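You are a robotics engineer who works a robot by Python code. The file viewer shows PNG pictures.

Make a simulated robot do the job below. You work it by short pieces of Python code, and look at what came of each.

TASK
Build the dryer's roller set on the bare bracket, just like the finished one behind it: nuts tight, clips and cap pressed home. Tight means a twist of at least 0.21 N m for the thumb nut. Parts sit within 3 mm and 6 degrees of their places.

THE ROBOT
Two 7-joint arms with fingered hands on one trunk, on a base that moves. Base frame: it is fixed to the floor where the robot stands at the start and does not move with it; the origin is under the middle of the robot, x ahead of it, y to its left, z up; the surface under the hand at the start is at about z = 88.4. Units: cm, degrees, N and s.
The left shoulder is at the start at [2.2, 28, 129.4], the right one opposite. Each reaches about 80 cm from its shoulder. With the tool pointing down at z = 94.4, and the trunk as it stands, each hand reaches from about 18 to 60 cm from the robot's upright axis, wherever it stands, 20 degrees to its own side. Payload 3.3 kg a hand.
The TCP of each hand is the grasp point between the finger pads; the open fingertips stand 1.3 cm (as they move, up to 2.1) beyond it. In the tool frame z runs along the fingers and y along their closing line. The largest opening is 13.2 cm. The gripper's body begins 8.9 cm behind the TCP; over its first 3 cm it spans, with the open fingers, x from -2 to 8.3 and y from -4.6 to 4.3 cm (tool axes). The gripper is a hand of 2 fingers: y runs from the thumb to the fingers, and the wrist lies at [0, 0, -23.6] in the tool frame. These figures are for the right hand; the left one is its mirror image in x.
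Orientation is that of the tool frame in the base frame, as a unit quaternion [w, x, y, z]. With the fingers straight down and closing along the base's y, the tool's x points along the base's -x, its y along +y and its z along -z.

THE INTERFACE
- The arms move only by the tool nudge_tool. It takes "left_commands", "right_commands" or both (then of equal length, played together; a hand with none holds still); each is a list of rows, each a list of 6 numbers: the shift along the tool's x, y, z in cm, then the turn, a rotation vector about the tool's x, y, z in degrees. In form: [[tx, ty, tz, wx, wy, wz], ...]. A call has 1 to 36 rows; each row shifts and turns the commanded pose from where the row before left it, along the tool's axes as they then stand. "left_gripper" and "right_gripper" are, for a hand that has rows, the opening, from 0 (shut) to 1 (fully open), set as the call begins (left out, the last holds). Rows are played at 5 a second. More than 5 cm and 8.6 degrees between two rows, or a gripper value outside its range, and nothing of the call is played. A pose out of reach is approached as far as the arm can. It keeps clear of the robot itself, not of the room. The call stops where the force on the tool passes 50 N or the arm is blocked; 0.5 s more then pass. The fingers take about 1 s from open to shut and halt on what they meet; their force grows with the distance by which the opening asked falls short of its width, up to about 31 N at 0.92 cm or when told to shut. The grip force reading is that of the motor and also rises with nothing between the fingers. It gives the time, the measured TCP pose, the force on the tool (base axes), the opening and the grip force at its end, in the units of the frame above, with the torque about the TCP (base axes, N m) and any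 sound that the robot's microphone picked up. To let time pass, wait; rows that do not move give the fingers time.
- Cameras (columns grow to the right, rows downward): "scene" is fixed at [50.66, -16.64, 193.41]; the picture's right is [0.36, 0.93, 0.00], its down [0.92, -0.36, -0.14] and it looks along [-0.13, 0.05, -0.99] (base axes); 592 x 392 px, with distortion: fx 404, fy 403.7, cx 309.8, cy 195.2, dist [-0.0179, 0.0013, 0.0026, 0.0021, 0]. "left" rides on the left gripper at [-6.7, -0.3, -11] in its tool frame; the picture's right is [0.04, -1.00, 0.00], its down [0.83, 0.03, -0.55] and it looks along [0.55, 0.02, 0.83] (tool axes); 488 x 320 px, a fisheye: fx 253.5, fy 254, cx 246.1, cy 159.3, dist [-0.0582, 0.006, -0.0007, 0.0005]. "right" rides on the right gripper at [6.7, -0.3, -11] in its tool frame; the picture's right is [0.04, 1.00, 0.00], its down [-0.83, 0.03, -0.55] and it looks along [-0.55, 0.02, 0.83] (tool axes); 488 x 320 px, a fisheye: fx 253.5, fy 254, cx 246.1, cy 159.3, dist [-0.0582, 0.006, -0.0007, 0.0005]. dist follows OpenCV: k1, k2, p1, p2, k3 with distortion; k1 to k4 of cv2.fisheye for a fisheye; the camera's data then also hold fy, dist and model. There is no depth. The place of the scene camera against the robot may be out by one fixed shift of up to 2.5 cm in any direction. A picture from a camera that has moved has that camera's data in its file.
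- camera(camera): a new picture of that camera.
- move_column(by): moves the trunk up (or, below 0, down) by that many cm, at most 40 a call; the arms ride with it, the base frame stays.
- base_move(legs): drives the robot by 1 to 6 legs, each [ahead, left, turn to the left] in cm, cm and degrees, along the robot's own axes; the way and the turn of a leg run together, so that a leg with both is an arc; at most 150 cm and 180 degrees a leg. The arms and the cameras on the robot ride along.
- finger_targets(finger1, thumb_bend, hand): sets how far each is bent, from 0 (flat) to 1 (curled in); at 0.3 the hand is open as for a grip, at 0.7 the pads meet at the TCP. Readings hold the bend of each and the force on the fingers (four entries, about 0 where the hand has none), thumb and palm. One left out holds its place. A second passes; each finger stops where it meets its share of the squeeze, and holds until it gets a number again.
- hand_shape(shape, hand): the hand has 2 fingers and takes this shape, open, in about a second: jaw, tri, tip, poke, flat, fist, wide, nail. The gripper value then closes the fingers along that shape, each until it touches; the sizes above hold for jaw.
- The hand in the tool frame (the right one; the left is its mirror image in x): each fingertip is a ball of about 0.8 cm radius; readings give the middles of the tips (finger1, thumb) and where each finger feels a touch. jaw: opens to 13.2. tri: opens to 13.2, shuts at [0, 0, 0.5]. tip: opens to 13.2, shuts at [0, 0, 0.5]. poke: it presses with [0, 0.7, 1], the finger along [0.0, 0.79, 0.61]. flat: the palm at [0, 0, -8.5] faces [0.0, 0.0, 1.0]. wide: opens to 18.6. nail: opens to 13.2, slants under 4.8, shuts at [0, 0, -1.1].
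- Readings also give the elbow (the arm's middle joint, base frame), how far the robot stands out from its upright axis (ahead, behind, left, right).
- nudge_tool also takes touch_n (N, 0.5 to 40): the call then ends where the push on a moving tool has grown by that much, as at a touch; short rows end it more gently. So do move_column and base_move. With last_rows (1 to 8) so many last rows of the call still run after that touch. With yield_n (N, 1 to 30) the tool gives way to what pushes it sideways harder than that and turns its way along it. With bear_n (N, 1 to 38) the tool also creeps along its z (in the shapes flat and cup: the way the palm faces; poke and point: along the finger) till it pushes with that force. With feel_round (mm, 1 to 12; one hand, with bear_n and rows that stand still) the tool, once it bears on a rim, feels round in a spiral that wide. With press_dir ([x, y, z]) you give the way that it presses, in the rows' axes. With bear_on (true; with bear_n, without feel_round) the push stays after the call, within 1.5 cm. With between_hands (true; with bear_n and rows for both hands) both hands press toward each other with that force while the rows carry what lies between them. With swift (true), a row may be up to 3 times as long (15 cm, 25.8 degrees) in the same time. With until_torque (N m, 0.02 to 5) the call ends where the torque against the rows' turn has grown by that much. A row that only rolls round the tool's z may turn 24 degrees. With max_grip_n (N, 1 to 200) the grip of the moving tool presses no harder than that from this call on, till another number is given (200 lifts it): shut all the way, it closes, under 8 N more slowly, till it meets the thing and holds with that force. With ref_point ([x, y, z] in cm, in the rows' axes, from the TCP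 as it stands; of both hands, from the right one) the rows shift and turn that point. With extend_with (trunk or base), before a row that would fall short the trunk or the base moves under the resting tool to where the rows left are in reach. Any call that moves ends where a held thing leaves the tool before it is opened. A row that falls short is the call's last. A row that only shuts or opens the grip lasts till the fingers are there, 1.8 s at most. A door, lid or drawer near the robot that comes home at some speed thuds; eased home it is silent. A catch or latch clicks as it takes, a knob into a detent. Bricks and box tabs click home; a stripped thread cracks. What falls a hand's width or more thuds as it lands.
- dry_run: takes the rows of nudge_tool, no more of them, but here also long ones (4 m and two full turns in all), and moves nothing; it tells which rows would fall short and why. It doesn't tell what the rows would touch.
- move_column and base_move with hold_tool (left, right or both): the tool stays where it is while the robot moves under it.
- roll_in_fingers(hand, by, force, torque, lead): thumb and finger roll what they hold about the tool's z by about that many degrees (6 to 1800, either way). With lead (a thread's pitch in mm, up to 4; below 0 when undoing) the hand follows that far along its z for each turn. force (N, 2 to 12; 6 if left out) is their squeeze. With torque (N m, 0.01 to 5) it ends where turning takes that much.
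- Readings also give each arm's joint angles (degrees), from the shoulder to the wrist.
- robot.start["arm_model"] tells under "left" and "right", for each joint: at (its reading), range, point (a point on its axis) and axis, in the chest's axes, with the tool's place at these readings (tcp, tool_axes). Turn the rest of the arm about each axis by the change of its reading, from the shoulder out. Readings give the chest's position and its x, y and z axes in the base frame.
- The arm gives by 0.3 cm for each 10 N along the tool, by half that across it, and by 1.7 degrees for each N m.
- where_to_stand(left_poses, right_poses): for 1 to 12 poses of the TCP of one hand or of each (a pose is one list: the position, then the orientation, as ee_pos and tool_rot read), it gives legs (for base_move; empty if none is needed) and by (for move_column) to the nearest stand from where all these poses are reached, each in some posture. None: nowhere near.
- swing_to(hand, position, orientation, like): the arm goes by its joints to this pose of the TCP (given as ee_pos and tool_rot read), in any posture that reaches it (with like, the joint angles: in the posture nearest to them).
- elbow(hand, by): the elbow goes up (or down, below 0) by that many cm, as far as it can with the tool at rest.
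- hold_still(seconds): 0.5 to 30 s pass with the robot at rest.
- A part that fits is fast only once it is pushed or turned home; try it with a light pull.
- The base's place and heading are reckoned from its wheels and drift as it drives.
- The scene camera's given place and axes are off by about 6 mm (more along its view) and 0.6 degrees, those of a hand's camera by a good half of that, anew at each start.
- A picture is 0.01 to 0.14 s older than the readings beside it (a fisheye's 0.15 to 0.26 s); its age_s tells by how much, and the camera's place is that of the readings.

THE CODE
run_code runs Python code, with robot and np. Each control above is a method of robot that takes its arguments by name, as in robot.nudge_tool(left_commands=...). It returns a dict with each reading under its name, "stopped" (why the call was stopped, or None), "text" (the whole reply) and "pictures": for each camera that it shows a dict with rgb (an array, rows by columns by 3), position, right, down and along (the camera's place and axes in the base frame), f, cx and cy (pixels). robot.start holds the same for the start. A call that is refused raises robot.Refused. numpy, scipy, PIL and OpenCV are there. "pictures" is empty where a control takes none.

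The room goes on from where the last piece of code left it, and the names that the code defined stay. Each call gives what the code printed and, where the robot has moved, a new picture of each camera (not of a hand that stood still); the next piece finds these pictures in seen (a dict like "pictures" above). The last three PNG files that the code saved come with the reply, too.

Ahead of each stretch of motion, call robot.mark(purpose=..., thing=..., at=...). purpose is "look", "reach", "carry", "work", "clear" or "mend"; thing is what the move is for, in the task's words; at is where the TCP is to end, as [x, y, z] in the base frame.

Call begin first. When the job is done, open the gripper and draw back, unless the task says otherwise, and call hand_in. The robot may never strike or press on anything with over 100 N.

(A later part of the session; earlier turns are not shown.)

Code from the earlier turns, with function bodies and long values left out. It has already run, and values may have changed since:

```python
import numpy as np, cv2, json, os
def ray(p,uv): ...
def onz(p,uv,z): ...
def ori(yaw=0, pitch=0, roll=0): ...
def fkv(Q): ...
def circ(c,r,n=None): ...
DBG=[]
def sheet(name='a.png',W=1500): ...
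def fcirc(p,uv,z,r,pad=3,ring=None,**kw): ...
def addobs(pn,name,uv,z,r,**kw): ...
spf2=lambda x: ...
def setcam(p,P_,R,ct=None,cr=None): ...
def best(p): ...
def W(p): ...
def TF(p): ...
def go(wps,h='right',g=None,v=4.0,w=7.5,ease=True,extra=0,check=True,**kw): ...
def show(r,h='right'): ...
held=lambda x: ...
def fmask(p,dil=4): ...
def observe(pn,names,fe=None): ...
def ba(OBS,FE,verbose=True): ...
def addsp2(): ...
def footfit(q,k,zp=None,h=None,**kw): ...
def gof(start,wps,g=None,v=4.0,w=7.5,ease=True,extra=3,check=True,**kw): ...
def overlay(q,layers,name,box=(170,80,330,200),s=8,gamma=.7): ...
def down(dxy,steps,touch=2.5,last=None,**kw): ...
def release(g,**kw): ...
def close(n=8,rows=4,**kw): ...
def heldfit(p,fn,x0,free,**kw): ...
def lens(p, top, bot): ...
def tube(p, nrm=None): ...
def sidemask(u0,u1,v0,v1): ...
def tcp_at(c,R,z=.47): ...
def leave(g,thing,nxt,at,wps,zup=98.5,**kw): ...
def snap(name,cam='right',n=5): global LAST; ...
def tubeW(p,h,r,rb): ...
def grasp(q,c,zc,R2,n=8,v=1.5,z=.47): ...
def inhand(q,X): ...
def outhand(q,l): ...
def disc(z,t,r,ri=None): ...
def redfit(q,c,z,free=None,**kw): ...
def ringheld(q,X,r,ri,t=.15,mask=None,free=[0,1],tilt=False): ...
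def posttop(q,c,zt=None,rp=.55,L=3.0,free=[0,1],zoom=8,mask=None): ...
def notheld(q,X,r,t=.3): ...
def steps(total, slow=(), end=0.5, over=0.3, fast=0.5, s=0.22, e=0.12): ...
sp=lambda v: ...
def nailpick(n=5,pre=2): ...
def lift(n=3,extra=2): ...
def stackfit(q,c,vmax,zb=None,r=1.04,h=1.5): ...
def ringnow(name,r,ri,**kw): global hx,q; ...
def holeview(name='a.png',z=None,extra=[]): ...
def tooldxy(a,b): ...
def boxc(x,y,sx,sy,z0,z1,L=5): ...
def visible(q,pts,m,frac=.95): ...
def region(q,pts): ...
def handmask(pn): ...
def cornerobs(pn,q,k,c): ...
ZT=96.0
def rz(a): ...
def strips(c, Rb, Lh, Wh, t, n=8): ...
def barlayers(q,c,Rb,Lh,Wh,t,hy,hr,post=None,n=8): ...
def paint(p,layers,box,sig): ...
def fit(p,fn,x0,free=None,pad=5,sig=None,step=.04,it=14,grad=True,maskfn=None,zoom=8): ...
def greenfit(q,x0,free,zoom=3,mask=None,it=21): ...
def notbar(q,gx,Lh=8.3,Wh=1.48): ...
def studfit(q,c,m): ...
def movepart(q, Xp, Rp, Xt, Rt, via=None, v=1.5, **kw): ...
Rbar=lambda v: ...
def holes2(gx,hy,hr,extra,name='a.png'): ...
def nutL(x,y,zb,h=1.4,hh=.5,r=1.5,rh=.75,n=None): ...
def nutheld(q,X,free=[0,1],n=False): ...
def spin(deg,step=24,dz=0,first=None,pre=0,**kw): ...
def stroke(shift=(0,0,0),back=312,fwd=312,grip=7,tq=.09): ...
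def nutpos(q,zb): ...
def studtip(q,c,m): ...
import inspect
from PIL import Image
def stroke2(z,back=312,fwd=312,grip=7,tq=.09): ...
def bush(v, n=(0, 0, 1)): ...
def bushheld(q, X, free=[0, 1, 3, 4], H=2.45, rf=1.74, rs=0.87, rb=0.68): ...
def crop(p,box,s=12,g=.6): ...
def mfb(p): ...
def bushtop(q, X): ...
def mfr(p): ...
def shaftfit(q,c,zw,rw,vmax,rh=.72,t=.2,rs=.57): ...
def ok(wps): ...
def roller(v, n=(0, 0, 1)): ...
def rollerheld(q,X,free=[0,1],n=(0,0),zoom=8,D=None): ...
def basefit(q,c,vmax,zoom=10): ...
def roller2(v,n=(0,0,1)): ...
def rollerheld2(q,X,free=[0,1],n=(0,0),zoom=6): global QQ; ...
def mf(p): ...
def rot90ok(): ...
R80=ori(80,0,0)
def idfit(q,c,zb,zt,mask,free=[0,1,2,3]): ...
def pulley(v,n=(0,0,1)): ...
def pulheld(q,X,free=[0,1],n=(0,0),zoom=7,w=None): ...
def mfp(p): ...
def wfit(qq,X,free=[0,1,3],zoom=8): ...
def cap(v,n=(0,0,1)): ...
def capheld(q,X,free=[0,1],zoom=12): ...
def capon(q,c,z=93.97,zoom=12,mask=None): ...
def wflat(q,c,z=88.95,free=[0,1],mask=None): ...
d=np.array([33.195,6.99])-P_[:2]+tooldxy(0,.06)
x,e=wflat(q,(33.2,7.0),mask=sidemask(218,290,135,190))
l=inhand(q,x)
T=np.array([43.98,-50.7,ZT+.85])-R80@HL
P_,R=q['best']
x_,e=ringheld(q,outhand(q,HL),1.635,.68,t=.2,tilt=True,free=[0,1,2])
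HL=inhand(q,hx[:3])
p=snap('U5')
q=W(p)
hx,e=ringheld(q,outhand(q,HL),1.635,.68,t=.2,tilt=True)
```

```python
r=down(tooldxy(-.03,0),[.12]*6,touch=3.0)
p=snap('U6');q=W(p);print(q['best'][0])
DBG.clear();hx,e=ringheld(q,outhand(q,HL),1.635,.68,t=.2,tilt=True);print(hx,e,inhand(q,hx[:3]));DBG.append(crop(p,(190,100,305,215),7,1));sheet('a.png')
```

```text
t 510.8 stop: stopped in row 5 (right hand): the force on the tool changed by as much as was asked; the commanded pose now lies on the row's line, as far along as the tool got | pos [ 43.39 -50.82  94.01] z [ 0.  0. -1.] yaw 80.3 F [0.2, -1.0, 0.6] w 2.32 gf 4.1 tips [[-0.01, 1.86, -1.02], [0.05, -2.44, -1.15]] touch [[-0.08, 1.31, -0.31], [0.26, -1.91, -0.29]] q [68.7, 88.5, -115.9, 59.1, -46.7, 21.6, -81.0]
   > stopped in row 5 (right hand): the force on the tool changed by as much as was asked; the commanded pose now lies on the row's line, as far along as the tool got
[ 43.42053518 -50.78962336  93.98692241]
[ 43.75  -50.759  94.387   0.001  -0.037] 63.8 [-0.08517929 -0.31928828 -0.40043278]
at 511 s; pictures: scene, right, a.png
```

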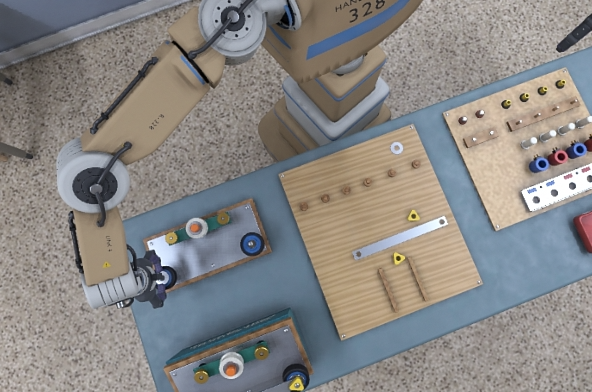

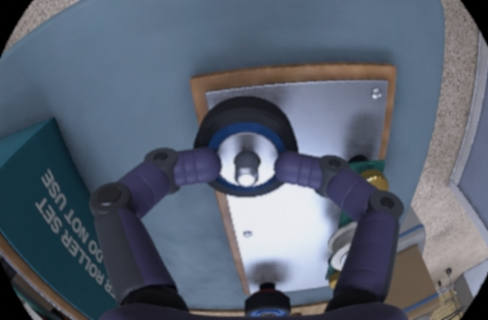

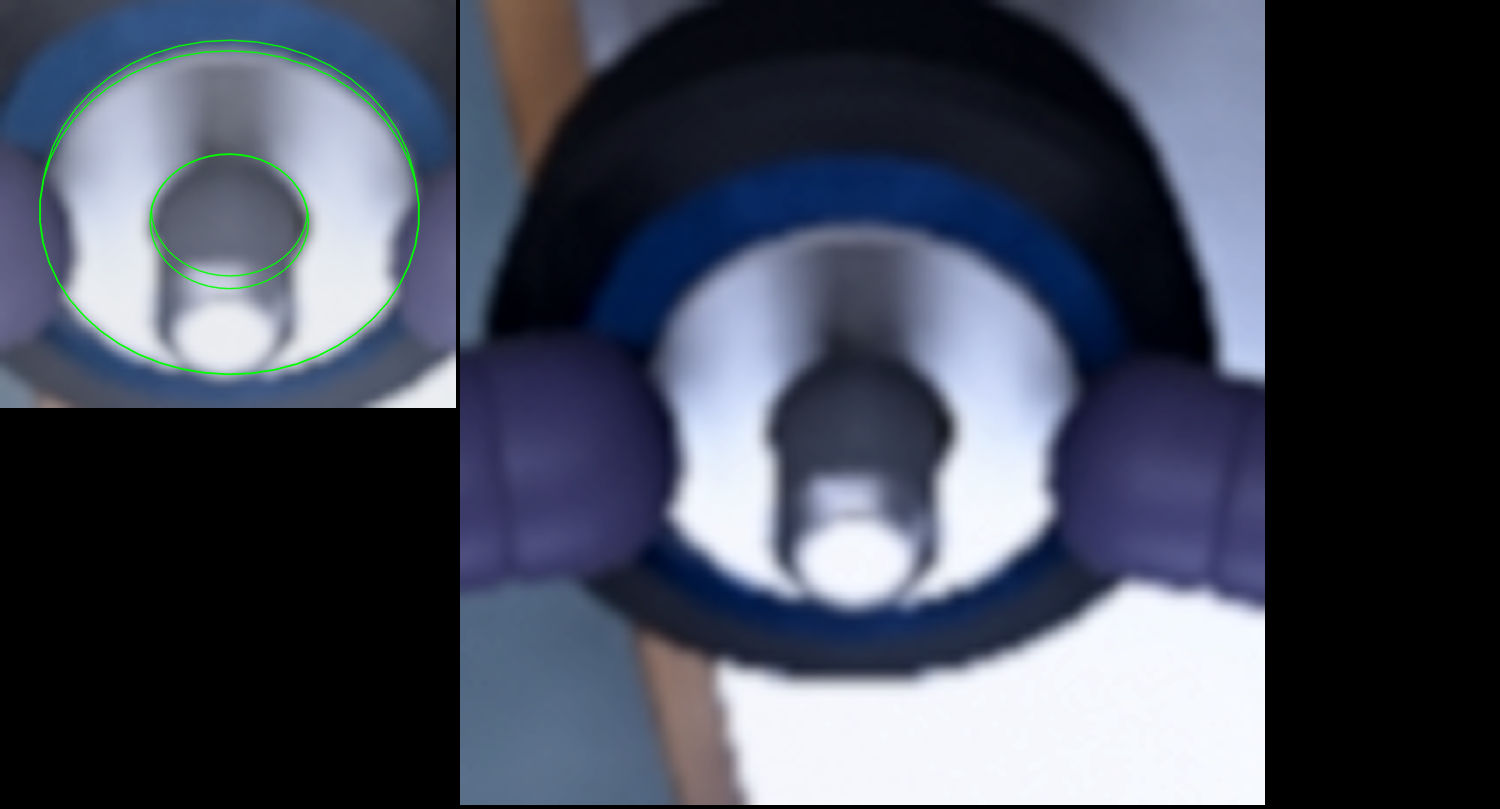

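```python
r=leave(4.2/13.2,'second steel washer','third steel washer',[34.2,16.0,88.5],[([39,-22,97.6],R80),([34.22,16.05,90.4],R80)],zup=97.4)
p=snap('V1');q=W(p);print(q['best'][0])
DBG.clear();x,e=wflat(q,(34.2,16.0));print(x,e);x_,e=wflat(q,x[:2],free=[0,1,2]);print(x_,e);DBG.pop();sheet('a.png')
```

```text
t 511.9 stop: None | pos [ 43.43 -50.8   94.02] z [ 0.  0. -1.] yaw 80.3 F [0.27, -0.08, 0.25] w 3.88 gf 0.0 tips [[-0.02, 2.91, -1.03], [-0.02, -2.97, -1.11]] touch None q [68.7, 88.4, -115.8, 59.0, -46.8, 21.5, -81.0]
t 517.1 stop: None | pos [34.7  16.01 90.45] z [ 0.007 -0.002 -1.   ] yaw 79.9 F [-0.07, 0.19, -0.22] w 3.92 gf 0.0 tips [[-0.02, 2.91, -1.03], [-0.02, -2.97, -1.11]] touch None q [72.7, -1.6, -110.9, 86.4, -68.7, -16.7, 28.2]
[34.68141793 16.04863269 90.42539251]
[34.279 15.874 88.95 ] 10.4
[34.279 15.879 88.941] 10.4
at 517 s; pictures: scene, right, a.png
```

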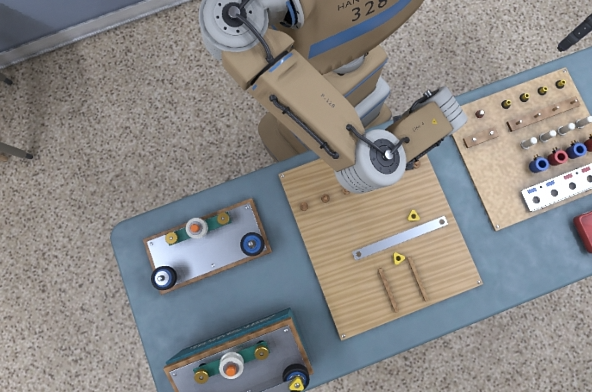

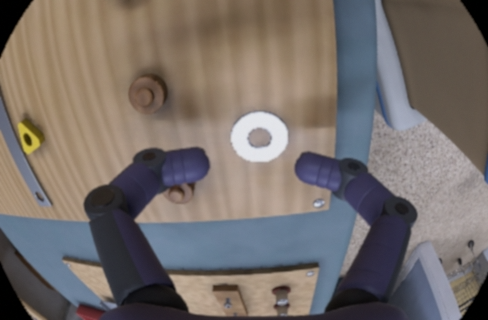

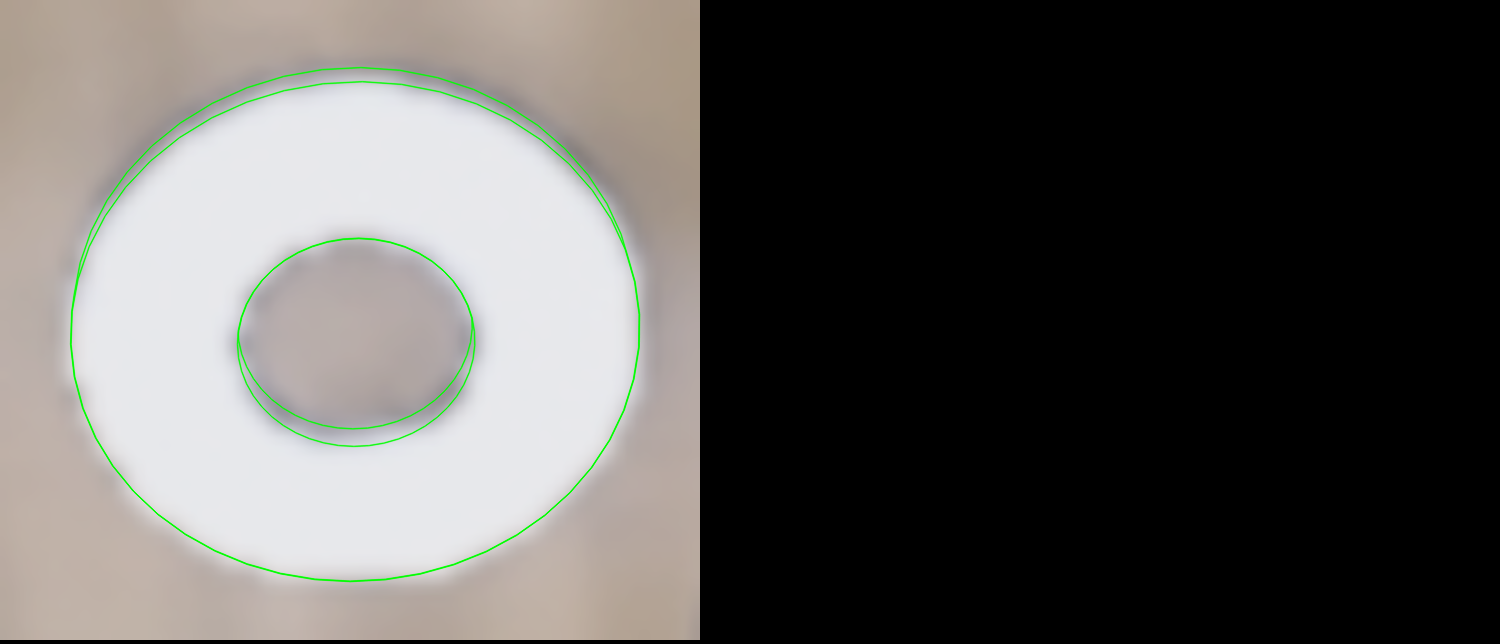

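```python
P_,R=q['best'];d=np.array([34.28,15.875])-P_[:2]+tooldxy(0,.05)
r=down(d,[.5,.5,.4,.2,.12,.12,.12,.12,.12],touch=2.5)
p=snap('V2');q=W(p);print(q['best'][0])
DBG.clear();x,e=wflat(q,(34.28,15.88),mask=sidemask(218,290,135,190));l=inhand(q,x);print(x,e,l)
assert abs(l[0])<.2 and abs(l[1])<.3 and q['best'][0][2]<88.7
r=nailpick(pre=1);r=lift(2,0)
p=snap('V3');q=W(p)
HL=np.array([0,-.15,-.41]);hx,e=ringheld(q,outhand(q,HL),1.635,.68,t=.2,tilt=True,free=[0,1,2]);print(hx,e,inhand(q,hx[:3]))
hx,e=ringheld(q,outhand(q,HL),1.635,.68,t=.2,tilt=True);print(hx,e,inhand(q,hx[:3]))
sheet('a.png')
```

```text
t 519.5 stop: stopped in row 9 (right hand): the force on the tool changed by as much as was asked; the commanded pose now lies on the row's line, as far along as the tool got | pos [34.33 16.02 88.56] z [ 0.006 -0.001 -1.   ] yaw 79.8 F [0.5, 0.3, 1.4] w 4.08 gf 0.0 tips [[0.01, 2.93, -1.06], [0.03, -2.92, -1.16]] touch [[0.06, 2.46, -0.19], None] q [70.3, -2.2, -112.4, 83.5, -66.4, -17.8, 26.1]
   > stopped in row 9 (right hand): the force on the tool changed by as much as was asked; the commanded pose now lies on the row's line, as far along as the tool got
[34.31111815 16.01544648 88.54409953]
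[34.263 16.068 88.95 ] 11.0 [-0.04338293  0.05439462 -0.40619154]
t 519.9 stop: None | pos [34.26 16.   88.55] z [ 0.008 -0.001 -1.   ] yaw 79.8 F [0.2, 0.3, 0.8] w 4.1 gf 0.0 tips [[0.01, 2.93, -1.06], [0.03, -2.92, -1.16]] touch [[-0.03, 2.49, -0.31], None] q [70.2, -2.2, -112.5, 83.8, -66.5, -18.0, 26.3]
t 521.9 stop: None | pos [34.38 16.01 88.48] z [ 0.008 -0.001 -1.   ] yaw 79.8 F [0.61, -0.66, 3.66] w 2.31 gf 5.2 tips [[0.04, 1.67, -1.09], [0.0, -2.52, -1.19]] touch [[0.04, 1.22, -0.39], [-0.12, -1.93, -0.3]] q [70.2, -2.2, -112.5, 83.5, -66.5, -18.0, 26.1]
t 522.5 stop: None | pos [34.37 15.9  90.05] z [ 0.009  0.002 -1.   ] yaw 79.8 F [-0.5, -0.3, 0.0] w 2.27 gf 5.1 tips [[0.04, 1.67, -1.09], [0.0, -2.52, -1.19]] touch [[0.07, 1.19, -0.21], [-0.07, -2.03, -0.28]] q [71.8, -1.6, -111.0, 86.7, -68.6, -17.7, 28.5]
[34.731 16.021 90.345 -0.006 -0.016] 13.4 [-0.18787618 -0.41228809 -0.31921204]
[34.722 15.963 90.433 -0.009 -0.003] 13.3 [-0.12931962 -0.41434957 -0.40727952]
at 523 s; pictures: scene, right, a.png
```

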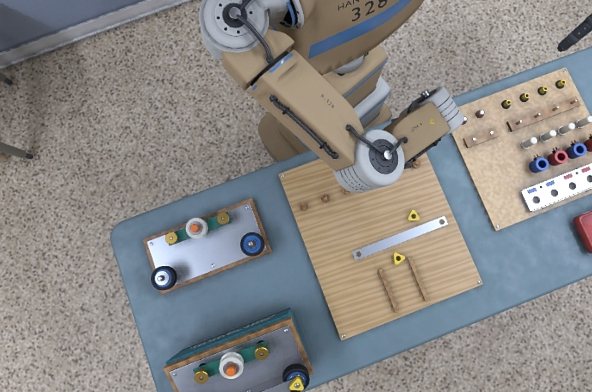

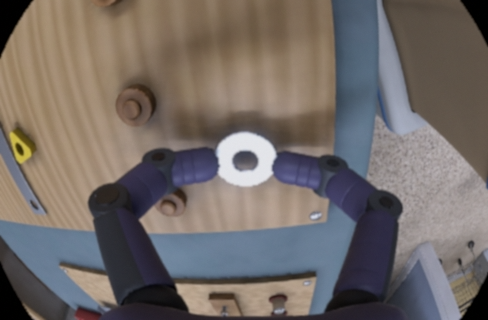

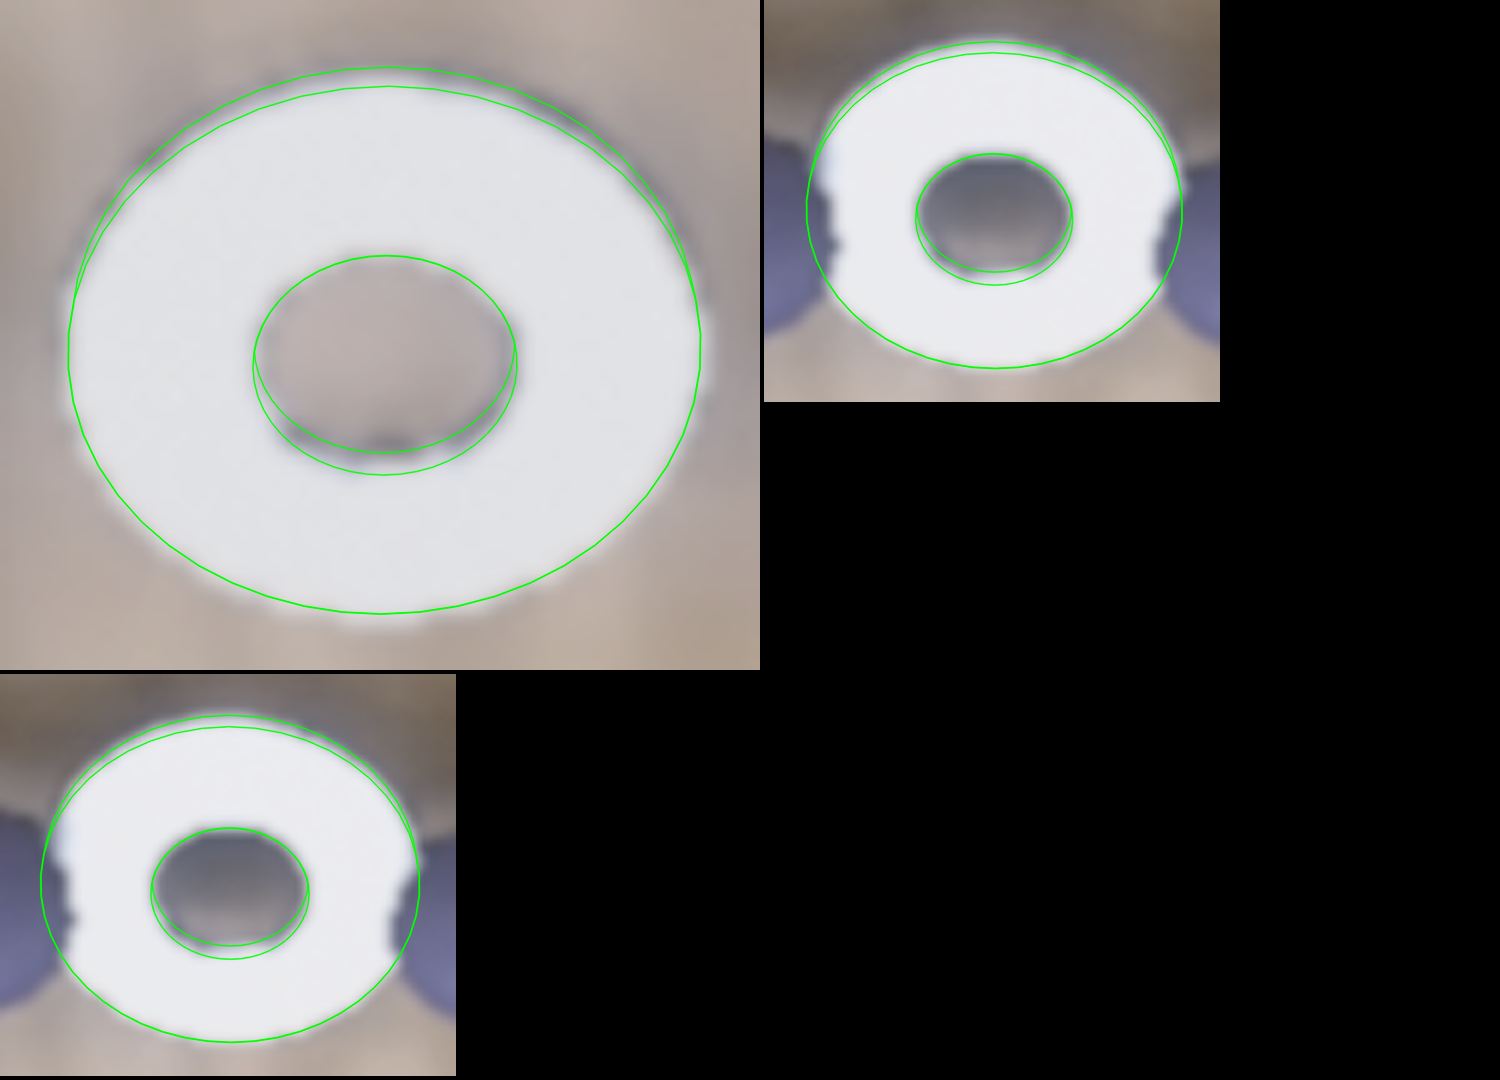

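```python
HL=np.array([-.16,-.41,-.36]);T=np.array([44.2,-27.72,ZT+.85])-R80@HL
robot.mark(purpose='carry',thing='third steel washer',at=[float(T[0]),float(T[1]),94.0])
P_,R=q['best']
r=gof((P_,R),[([36,8,95.5],R80),([T[0]-1.7,T[1]+8,97.8],R80),([T[0]-.4,T[1]+2.0,T[2]+.7],R80),(T,R80)])
p=snap('V4');q=W(p);print(q['best'][0],T)
DBG.clear();hx,e=ringheld(q,outhand(q,HL),1.635,.68,t=.2,tilt=True);print(hx,e,inhand(q,hx[:3]))
x_,e=ringheld(q,outhand(q,HL),1.635,.68,t=.2,tilt=True,free=[0,1,2]);print(x_,e,inhand(q,x_[:3]));DBG.pop()
DBG.append(holeview(None,z=ZT,extra=[circ((*hx[:2],93.95),2.19),circ((*hx[:2],94.05),.87)]));sheet('a.png')
```

```text
t 526.4 stop: None | pos [ 43.65 -27.69  96.34] z [-0.001  0.002 -1.   ] yaw 79.7 F [0.02, -0.1, -0.16] w 2.29 gf 5.4 tips [[0.04, 1.67, -1.09], [0.0, -2.52, -1.19]] touch [[0.02, 1.19, -0.35], [-0.01, -1.93, -0.32]] q [85.2, 86.2, -114.7, 110.7, -62.0, -10.3, -38.1]
[ 43.64334724 -27.72542827  96.32699406] [ 43.76844511 -27.80637349  96.49      ]
[ 44.081 -27.655  96.687   0.012  -0.02 ] 17.9 [-0.14736093 -0.41766827 -0.36047514]
[ 44.083 -27.635  96.657   0.01   -0.024] 17.8 [-0.16737131 -0.41612751 -0.33045497]
at 526 s; pictures: scene, right, a.png
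```

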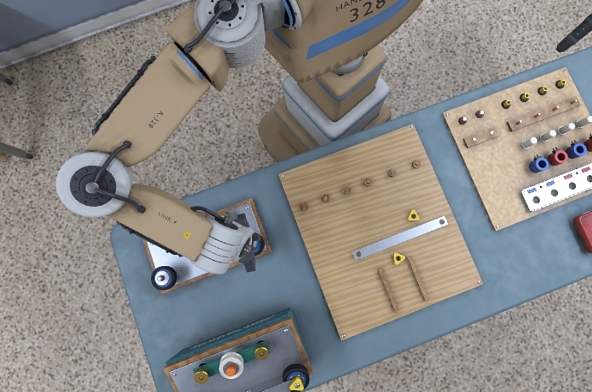

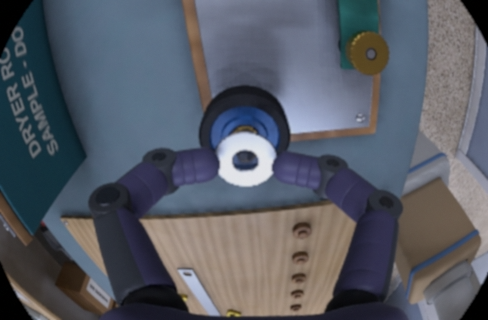

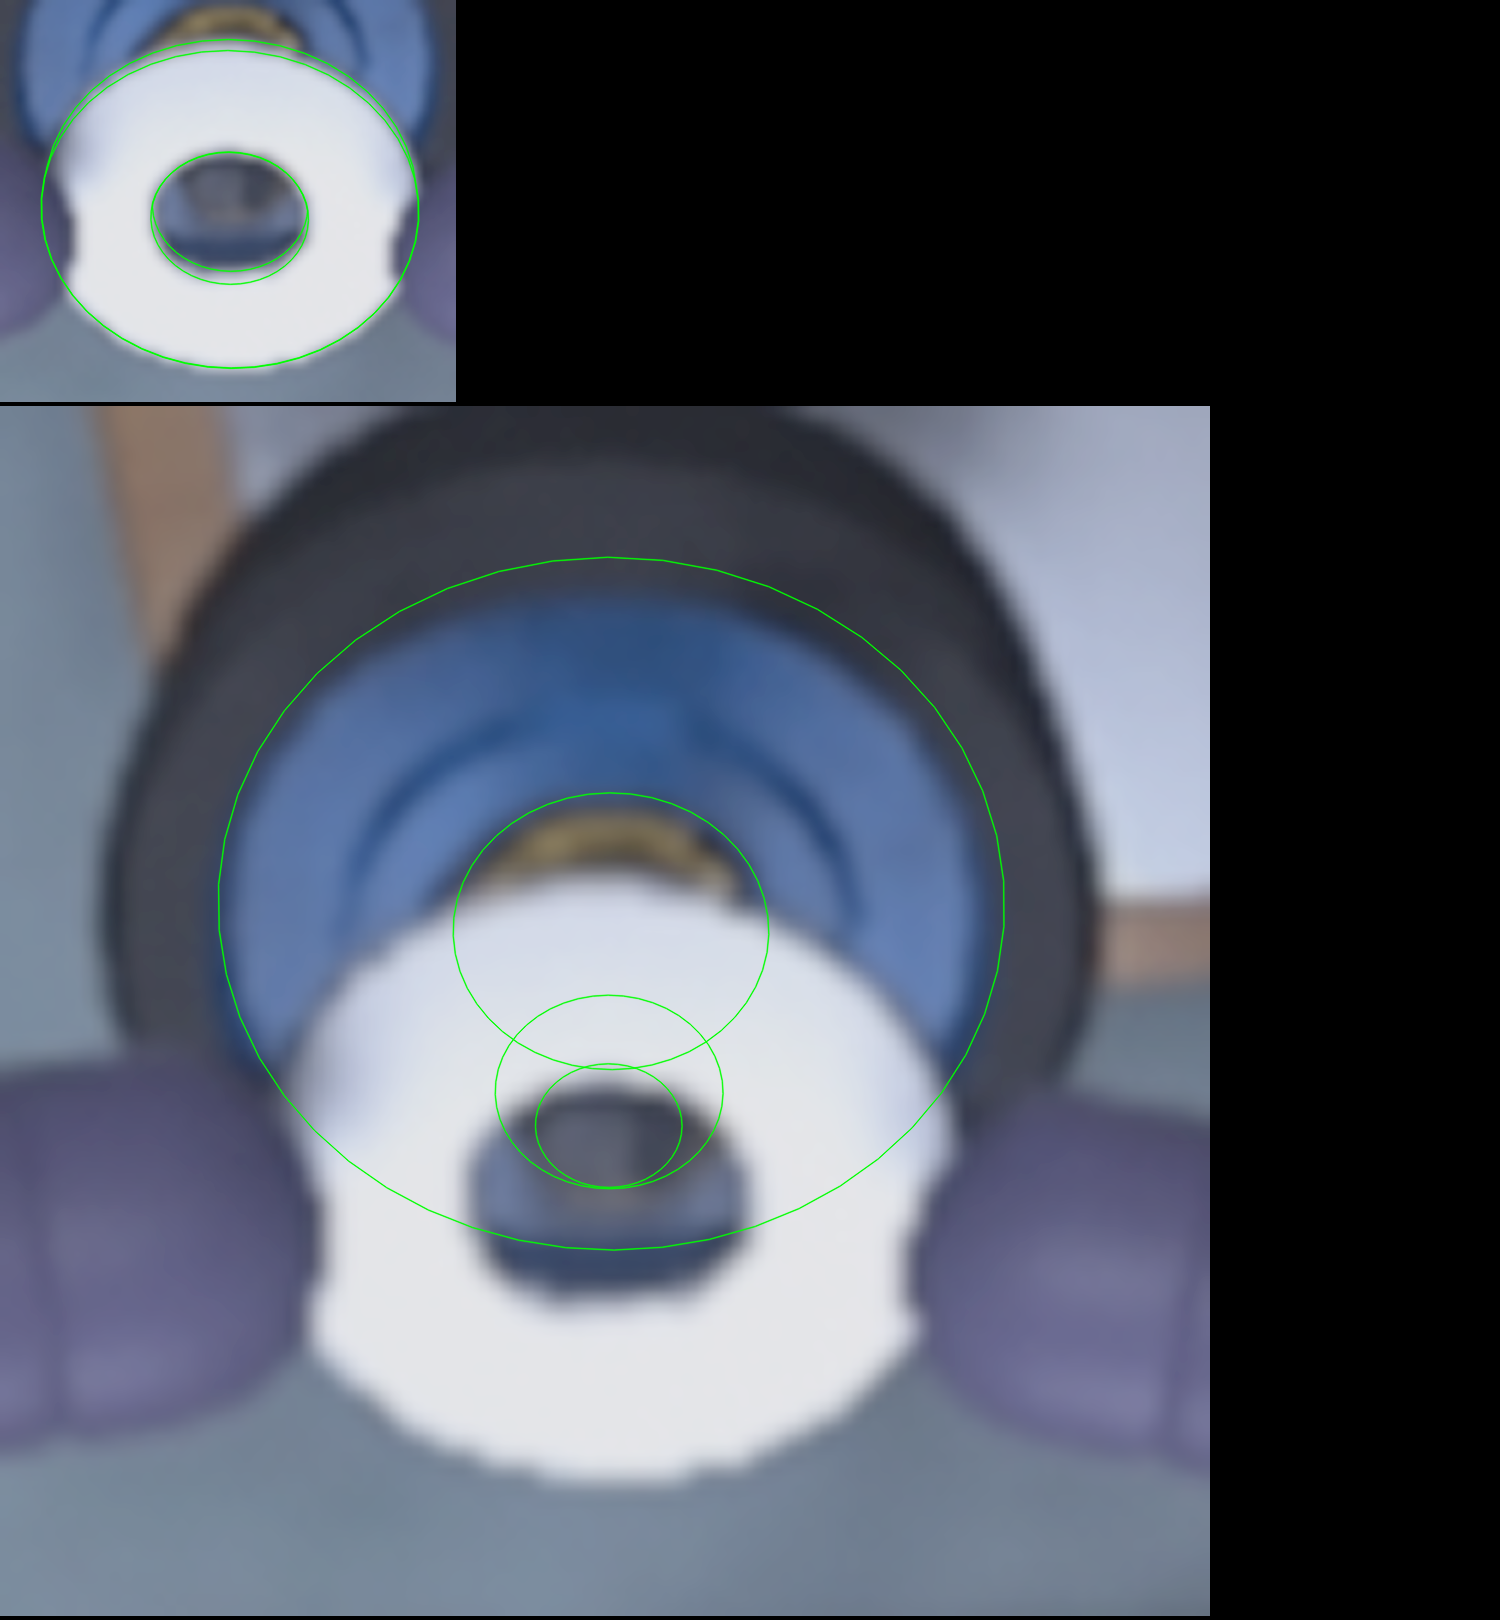

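```python
HL=inhand(q,hx[:3])
r=down(tooldxy(-.11,-.02),[.05,.15]+steps(2.2,slow=[(0,.8)],s=.15),touch=2.8)
p=snap('V5');q=W(p);print(q['best'][0])
DBG.clear();hx,e=ringheld(q,outhand(q,HL),1.635,.68,t=.2,tilt=True);print(hx,e,inhand(q,hx[:3]));DBG.append(crop(p,(190,100,305,215),7,1));sheet('a.png')
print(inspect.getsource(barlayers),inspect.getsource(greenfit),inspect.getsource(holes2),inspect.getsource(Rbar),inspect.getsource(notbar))
```

```text
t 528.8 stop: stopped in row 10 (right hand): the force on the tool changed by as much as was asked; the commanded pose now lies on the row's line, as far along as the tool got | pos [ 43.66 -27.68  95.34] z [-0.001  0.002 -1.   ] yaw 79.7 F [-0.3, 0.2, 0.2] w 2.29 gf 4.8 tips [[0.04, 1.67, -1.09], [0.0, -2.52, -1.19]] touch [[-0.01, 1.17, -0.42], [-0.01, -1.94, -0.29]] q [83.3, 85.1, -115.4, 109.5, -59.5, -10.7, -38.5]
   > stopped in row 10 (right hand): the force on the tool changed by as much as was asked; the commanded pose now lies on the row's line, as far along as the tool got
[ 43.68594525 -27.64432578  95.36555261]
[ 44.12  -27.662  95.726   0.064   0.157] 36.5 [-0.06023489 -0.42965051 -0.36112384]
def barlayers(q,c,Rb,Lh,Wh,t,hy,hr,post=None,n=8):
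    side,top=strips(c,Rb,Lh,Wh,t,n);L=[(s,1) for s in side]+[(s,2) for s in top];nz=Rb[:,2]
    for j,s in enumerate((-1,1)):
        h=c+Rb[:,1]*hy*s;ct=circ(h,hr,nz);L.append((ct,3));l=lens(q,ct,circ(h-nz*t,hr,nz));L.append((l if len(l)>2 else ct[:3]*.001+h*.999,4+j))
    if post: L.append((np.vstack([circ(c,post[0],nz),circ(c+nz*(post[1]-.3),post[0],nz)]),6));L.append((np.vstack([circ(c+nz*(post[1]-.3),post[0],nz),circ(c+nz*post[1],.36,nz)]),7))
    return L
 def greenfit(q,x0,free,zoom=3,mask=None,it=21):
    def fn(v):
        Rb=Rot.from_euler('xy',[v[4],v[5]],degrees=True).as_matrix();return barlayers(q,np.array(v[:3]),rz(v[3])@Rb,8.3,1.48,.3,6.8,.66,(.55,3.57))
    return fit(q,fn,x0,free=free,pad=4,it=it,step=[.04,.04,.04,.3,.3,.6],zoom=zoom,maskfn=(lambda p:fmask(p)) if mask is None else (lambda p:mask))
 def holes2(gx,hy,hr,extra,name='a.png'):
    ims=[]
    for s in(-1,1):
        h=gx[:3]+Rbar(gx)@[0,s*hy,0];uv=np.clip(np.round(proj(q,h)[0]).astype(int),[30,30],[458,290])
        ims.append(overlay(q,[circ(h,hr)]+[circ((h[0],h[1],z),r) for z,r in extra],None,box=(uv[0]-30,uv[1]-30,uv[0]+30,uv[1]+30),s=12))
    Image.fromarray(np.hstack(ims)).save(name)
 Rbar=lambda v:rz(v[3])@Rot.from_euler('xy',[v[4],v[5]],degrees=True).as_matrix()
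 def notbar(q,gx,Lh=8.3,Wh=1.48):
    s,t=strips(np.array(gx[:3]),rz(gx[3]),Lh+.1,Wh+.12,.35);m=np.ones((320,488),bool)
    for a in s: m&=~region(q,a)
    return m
at 529 s; pictures: scene, right, a.png
```

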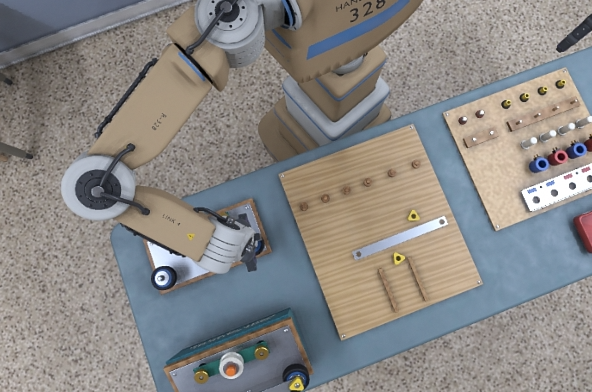

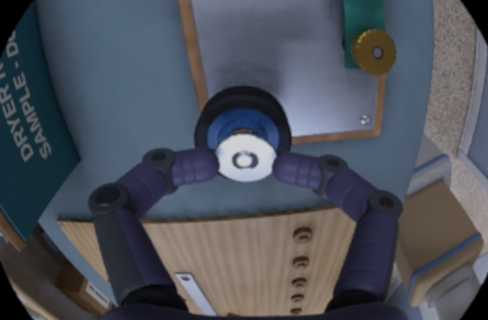

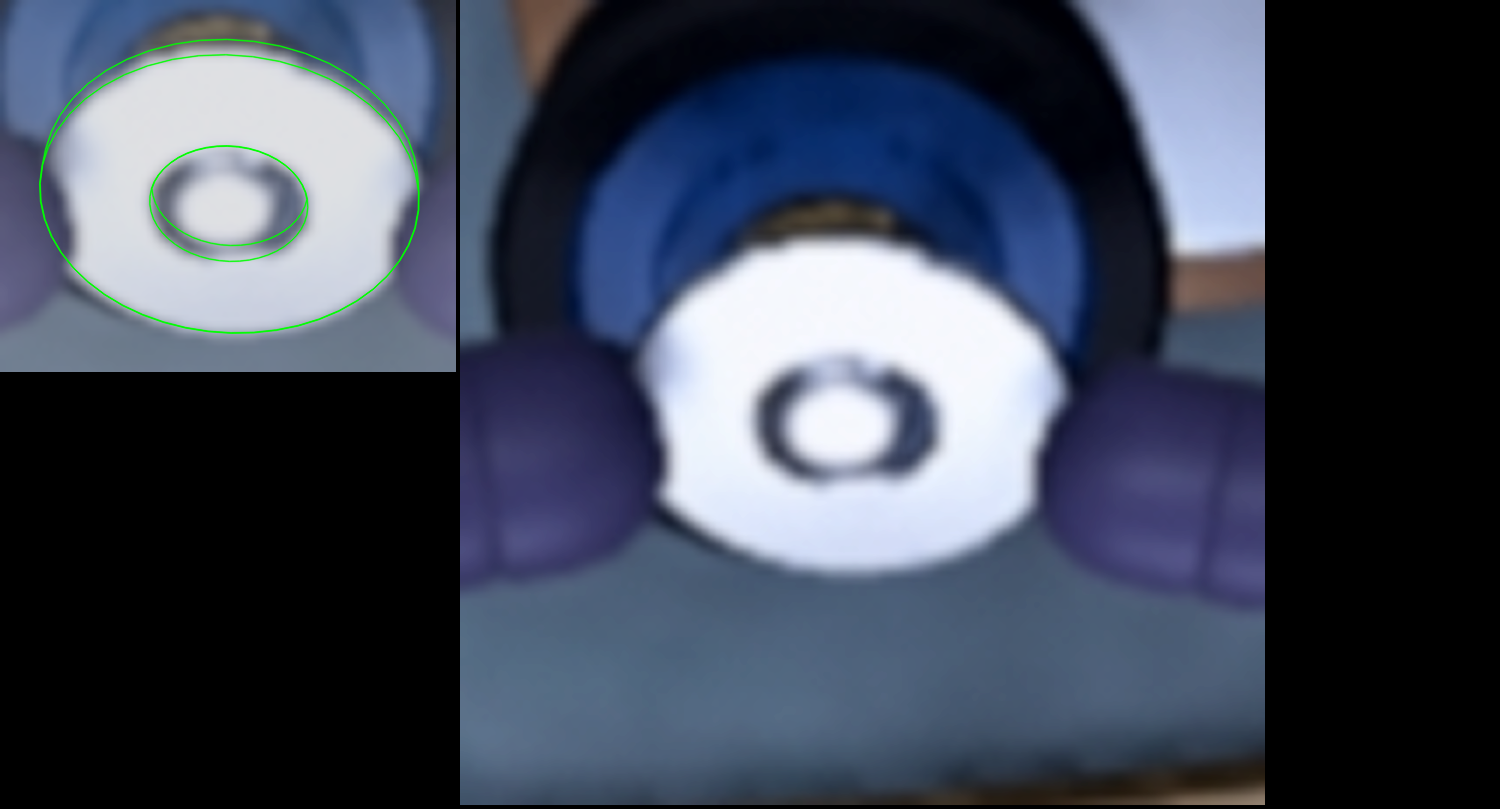

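```python
r=down(tooldxy(.12,-.06),[0.0]+steps(1.4,slow=[(0,.8)],s=.14),touch=3.0)
p=snap('V6');q=W(p);print(q['best'][0])
DBG.clear();hx,e=ringheld(q,outhand(q,HL),1.635,.68,t=.2,tilt=True);print(hx,e,inhand(q,hx[:3]));DBG.append(crop(p,(190,100,305,215),7,1));sheet('a.png')
```

```text
t 532.4 stop: stopped in row 15 (right hand): the force on the tool changed by as much as was asked; the commanded pose now lies on the row's line, as far along as the tool got | pos [ 43.73 -27.72  93.88] z [-0.004  0.002 -1.   ] yaw 79.7 F [1.1, 0.5, 0.6] w 2.32 gf 4.8 tips [[0.02, 1.75, -1.1], [-0.01, -2.37, -1.12]] touch [[-0.08, 1.27, -0.43], [0.14, -2.06, -0.43]] q [80.6, 83.5, -116.3, 107.0, -55.6, -10.8, -39.6]
   > stopped in row 15 (right hand): the force on the tool changed by as much as was asked; the commanded pose now lies on the row's line, as far along as the tool got
[ 43.73630258 -27.80045971  93.93217993]
[ 44.119 -27.773  94.291  -0.016  -0.021] 69.1 [-0.09572538 -0.37040588 -0.35999906]
at 532 s; pictures: scene, right, a.png
```

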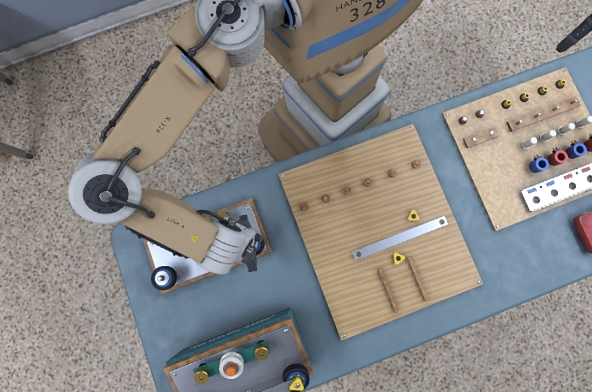

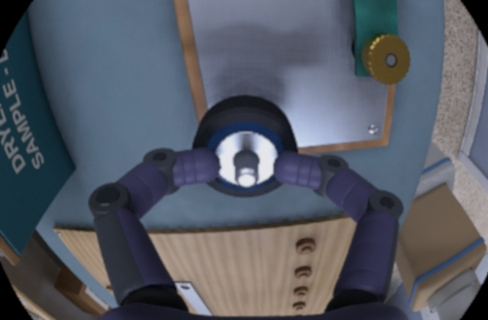

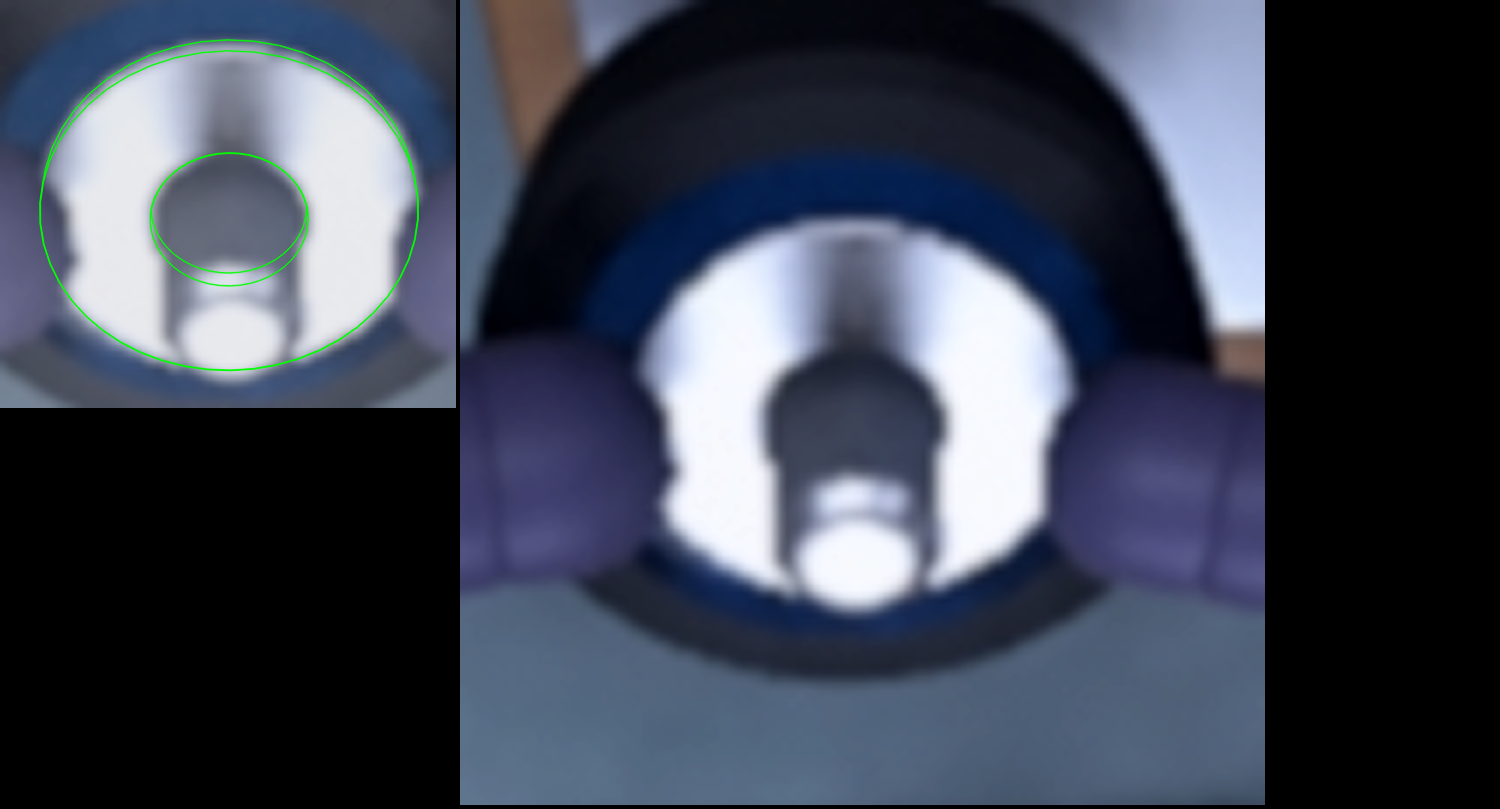

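```python
RS=ori(89.5,0,0)
r=leave(3.7/13.2,'third steel washer','long strap',[56.3,7.53,88.5],[([48,-16,97.2],ori(84,0,0)),([56.3,7.53,90.8],RS)],zup=97.2)
p=snap('W1');q=W(p);print(q['best'][0])
Image.fromarray(cv2.resize(p['rgb'],None,fx=3,fy=3,interpolation=cv2.INTER_CUBIC)).save('a.png')
```

```text
t 533.8 stop: None | pos [ 43.74 -27.71  93.86] z [-0.004  0.002 -1.   ] yaw 79.7 F [0.15, 0.11, 0.31] w 3.72 gf 0.0 tips [[0.03, 2.63, -1.1], [-0.08, -2.66, -1.16]] touch None q [80.5, 83.5, -116.4, 107.0, -55.5, -10.9, -39.6]
t 537.1 stop: None | pos [56.45  7.85 90.67] z [ 0.003 -0.    -1.   ] yaw 89.5 F [0.34, 0.09, -0.7] w 3.79 gf 0.1 tips [[-0.05, 2.75, -1.03], [-0.08, -2.66, -1.16]] touch None q [76.0, 7.9, -112.4, 45.0, -62.6, 6.3, -28.2]
[56.38934239  7.81521631 90.5558898 ]
at 537 s; pictures: scene, right, a.png
```

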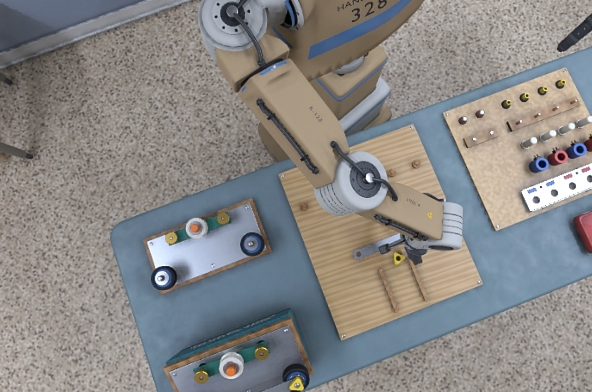

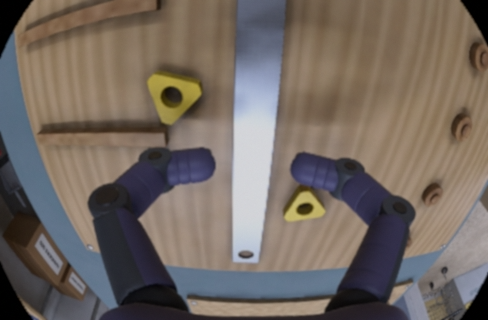

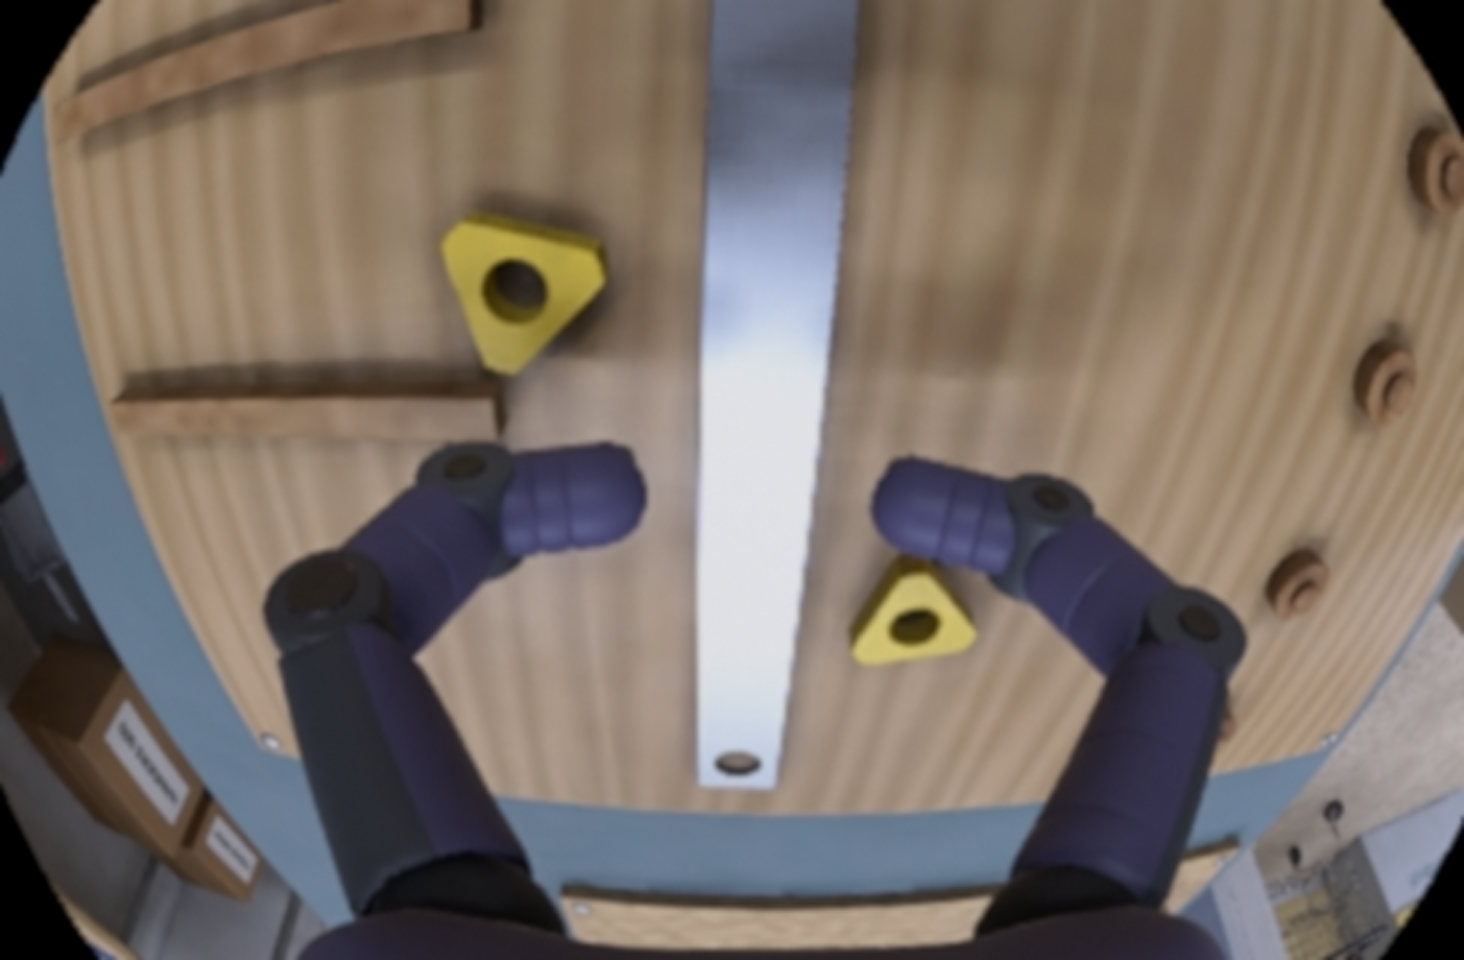

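```python
t=TF(p)
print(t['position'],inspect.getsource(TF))
def rayx(t,uv,x):
    d=ray(t,uv)[0];o=np.array(t['position']);return o+d*(x-o[0])/d[0]
for h in(.8,.9,1.0,1.1):
    print(h,np.round(rayx(t,(464/3-.33,467/3-.33),h),2),np.round(rayx(t,(1049/3-.33,498/3-.33),h),2),np.round(rayx(t,(322/3-.33,587/3-.33),h+.1),2))
ims=[]
for h,r_ in((.9,.8),(1.0,.8)):
    c=rayx(t,(464/3-.33,467/3-.33),h);c2=rayx(t,(1049/3-.33,498/3-.33),h)
    L=[circ((s*h,cc[1],cc[2]),r_,(1,0,0)) for s in(1,-1) for cc in(c,c2)]
    ims.append(overlay(t,L,None,box=(120,130,390,210),s=5,gamma=.5))
Image.fromarray(np.vstack(ims)).save('a.png')
for uv in((497,398),(499,437),(503,385),(115,403)):print(uv,[np.round(onz(q,(uv[0]/3-.33,uv[1]/3-.33),z)[0],2) for z in(89.55,88.75)])
```

```text
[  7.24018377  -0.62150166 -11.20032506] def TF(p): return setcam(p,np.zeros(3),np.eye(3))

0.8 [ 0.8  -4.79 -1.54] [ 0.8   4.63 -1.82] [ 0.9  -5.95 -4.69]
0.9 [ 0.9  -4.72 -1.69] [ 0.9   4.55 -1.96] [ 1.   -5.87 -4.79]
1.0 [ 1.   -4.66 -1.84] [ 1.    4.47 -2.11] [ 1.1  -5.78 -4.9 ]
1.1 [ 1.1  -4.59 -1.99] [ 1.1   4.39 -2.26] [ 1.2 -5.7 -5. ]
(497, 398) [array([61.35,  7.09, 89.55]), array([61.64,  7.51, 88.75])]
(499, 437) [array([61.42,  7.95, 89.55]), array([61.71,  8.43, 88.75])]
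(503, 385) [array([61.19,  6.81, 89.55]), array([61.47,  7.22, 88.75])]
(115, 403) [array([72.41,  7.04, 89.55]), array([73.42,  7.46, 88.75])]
at 537 s; pictures: a.png
```

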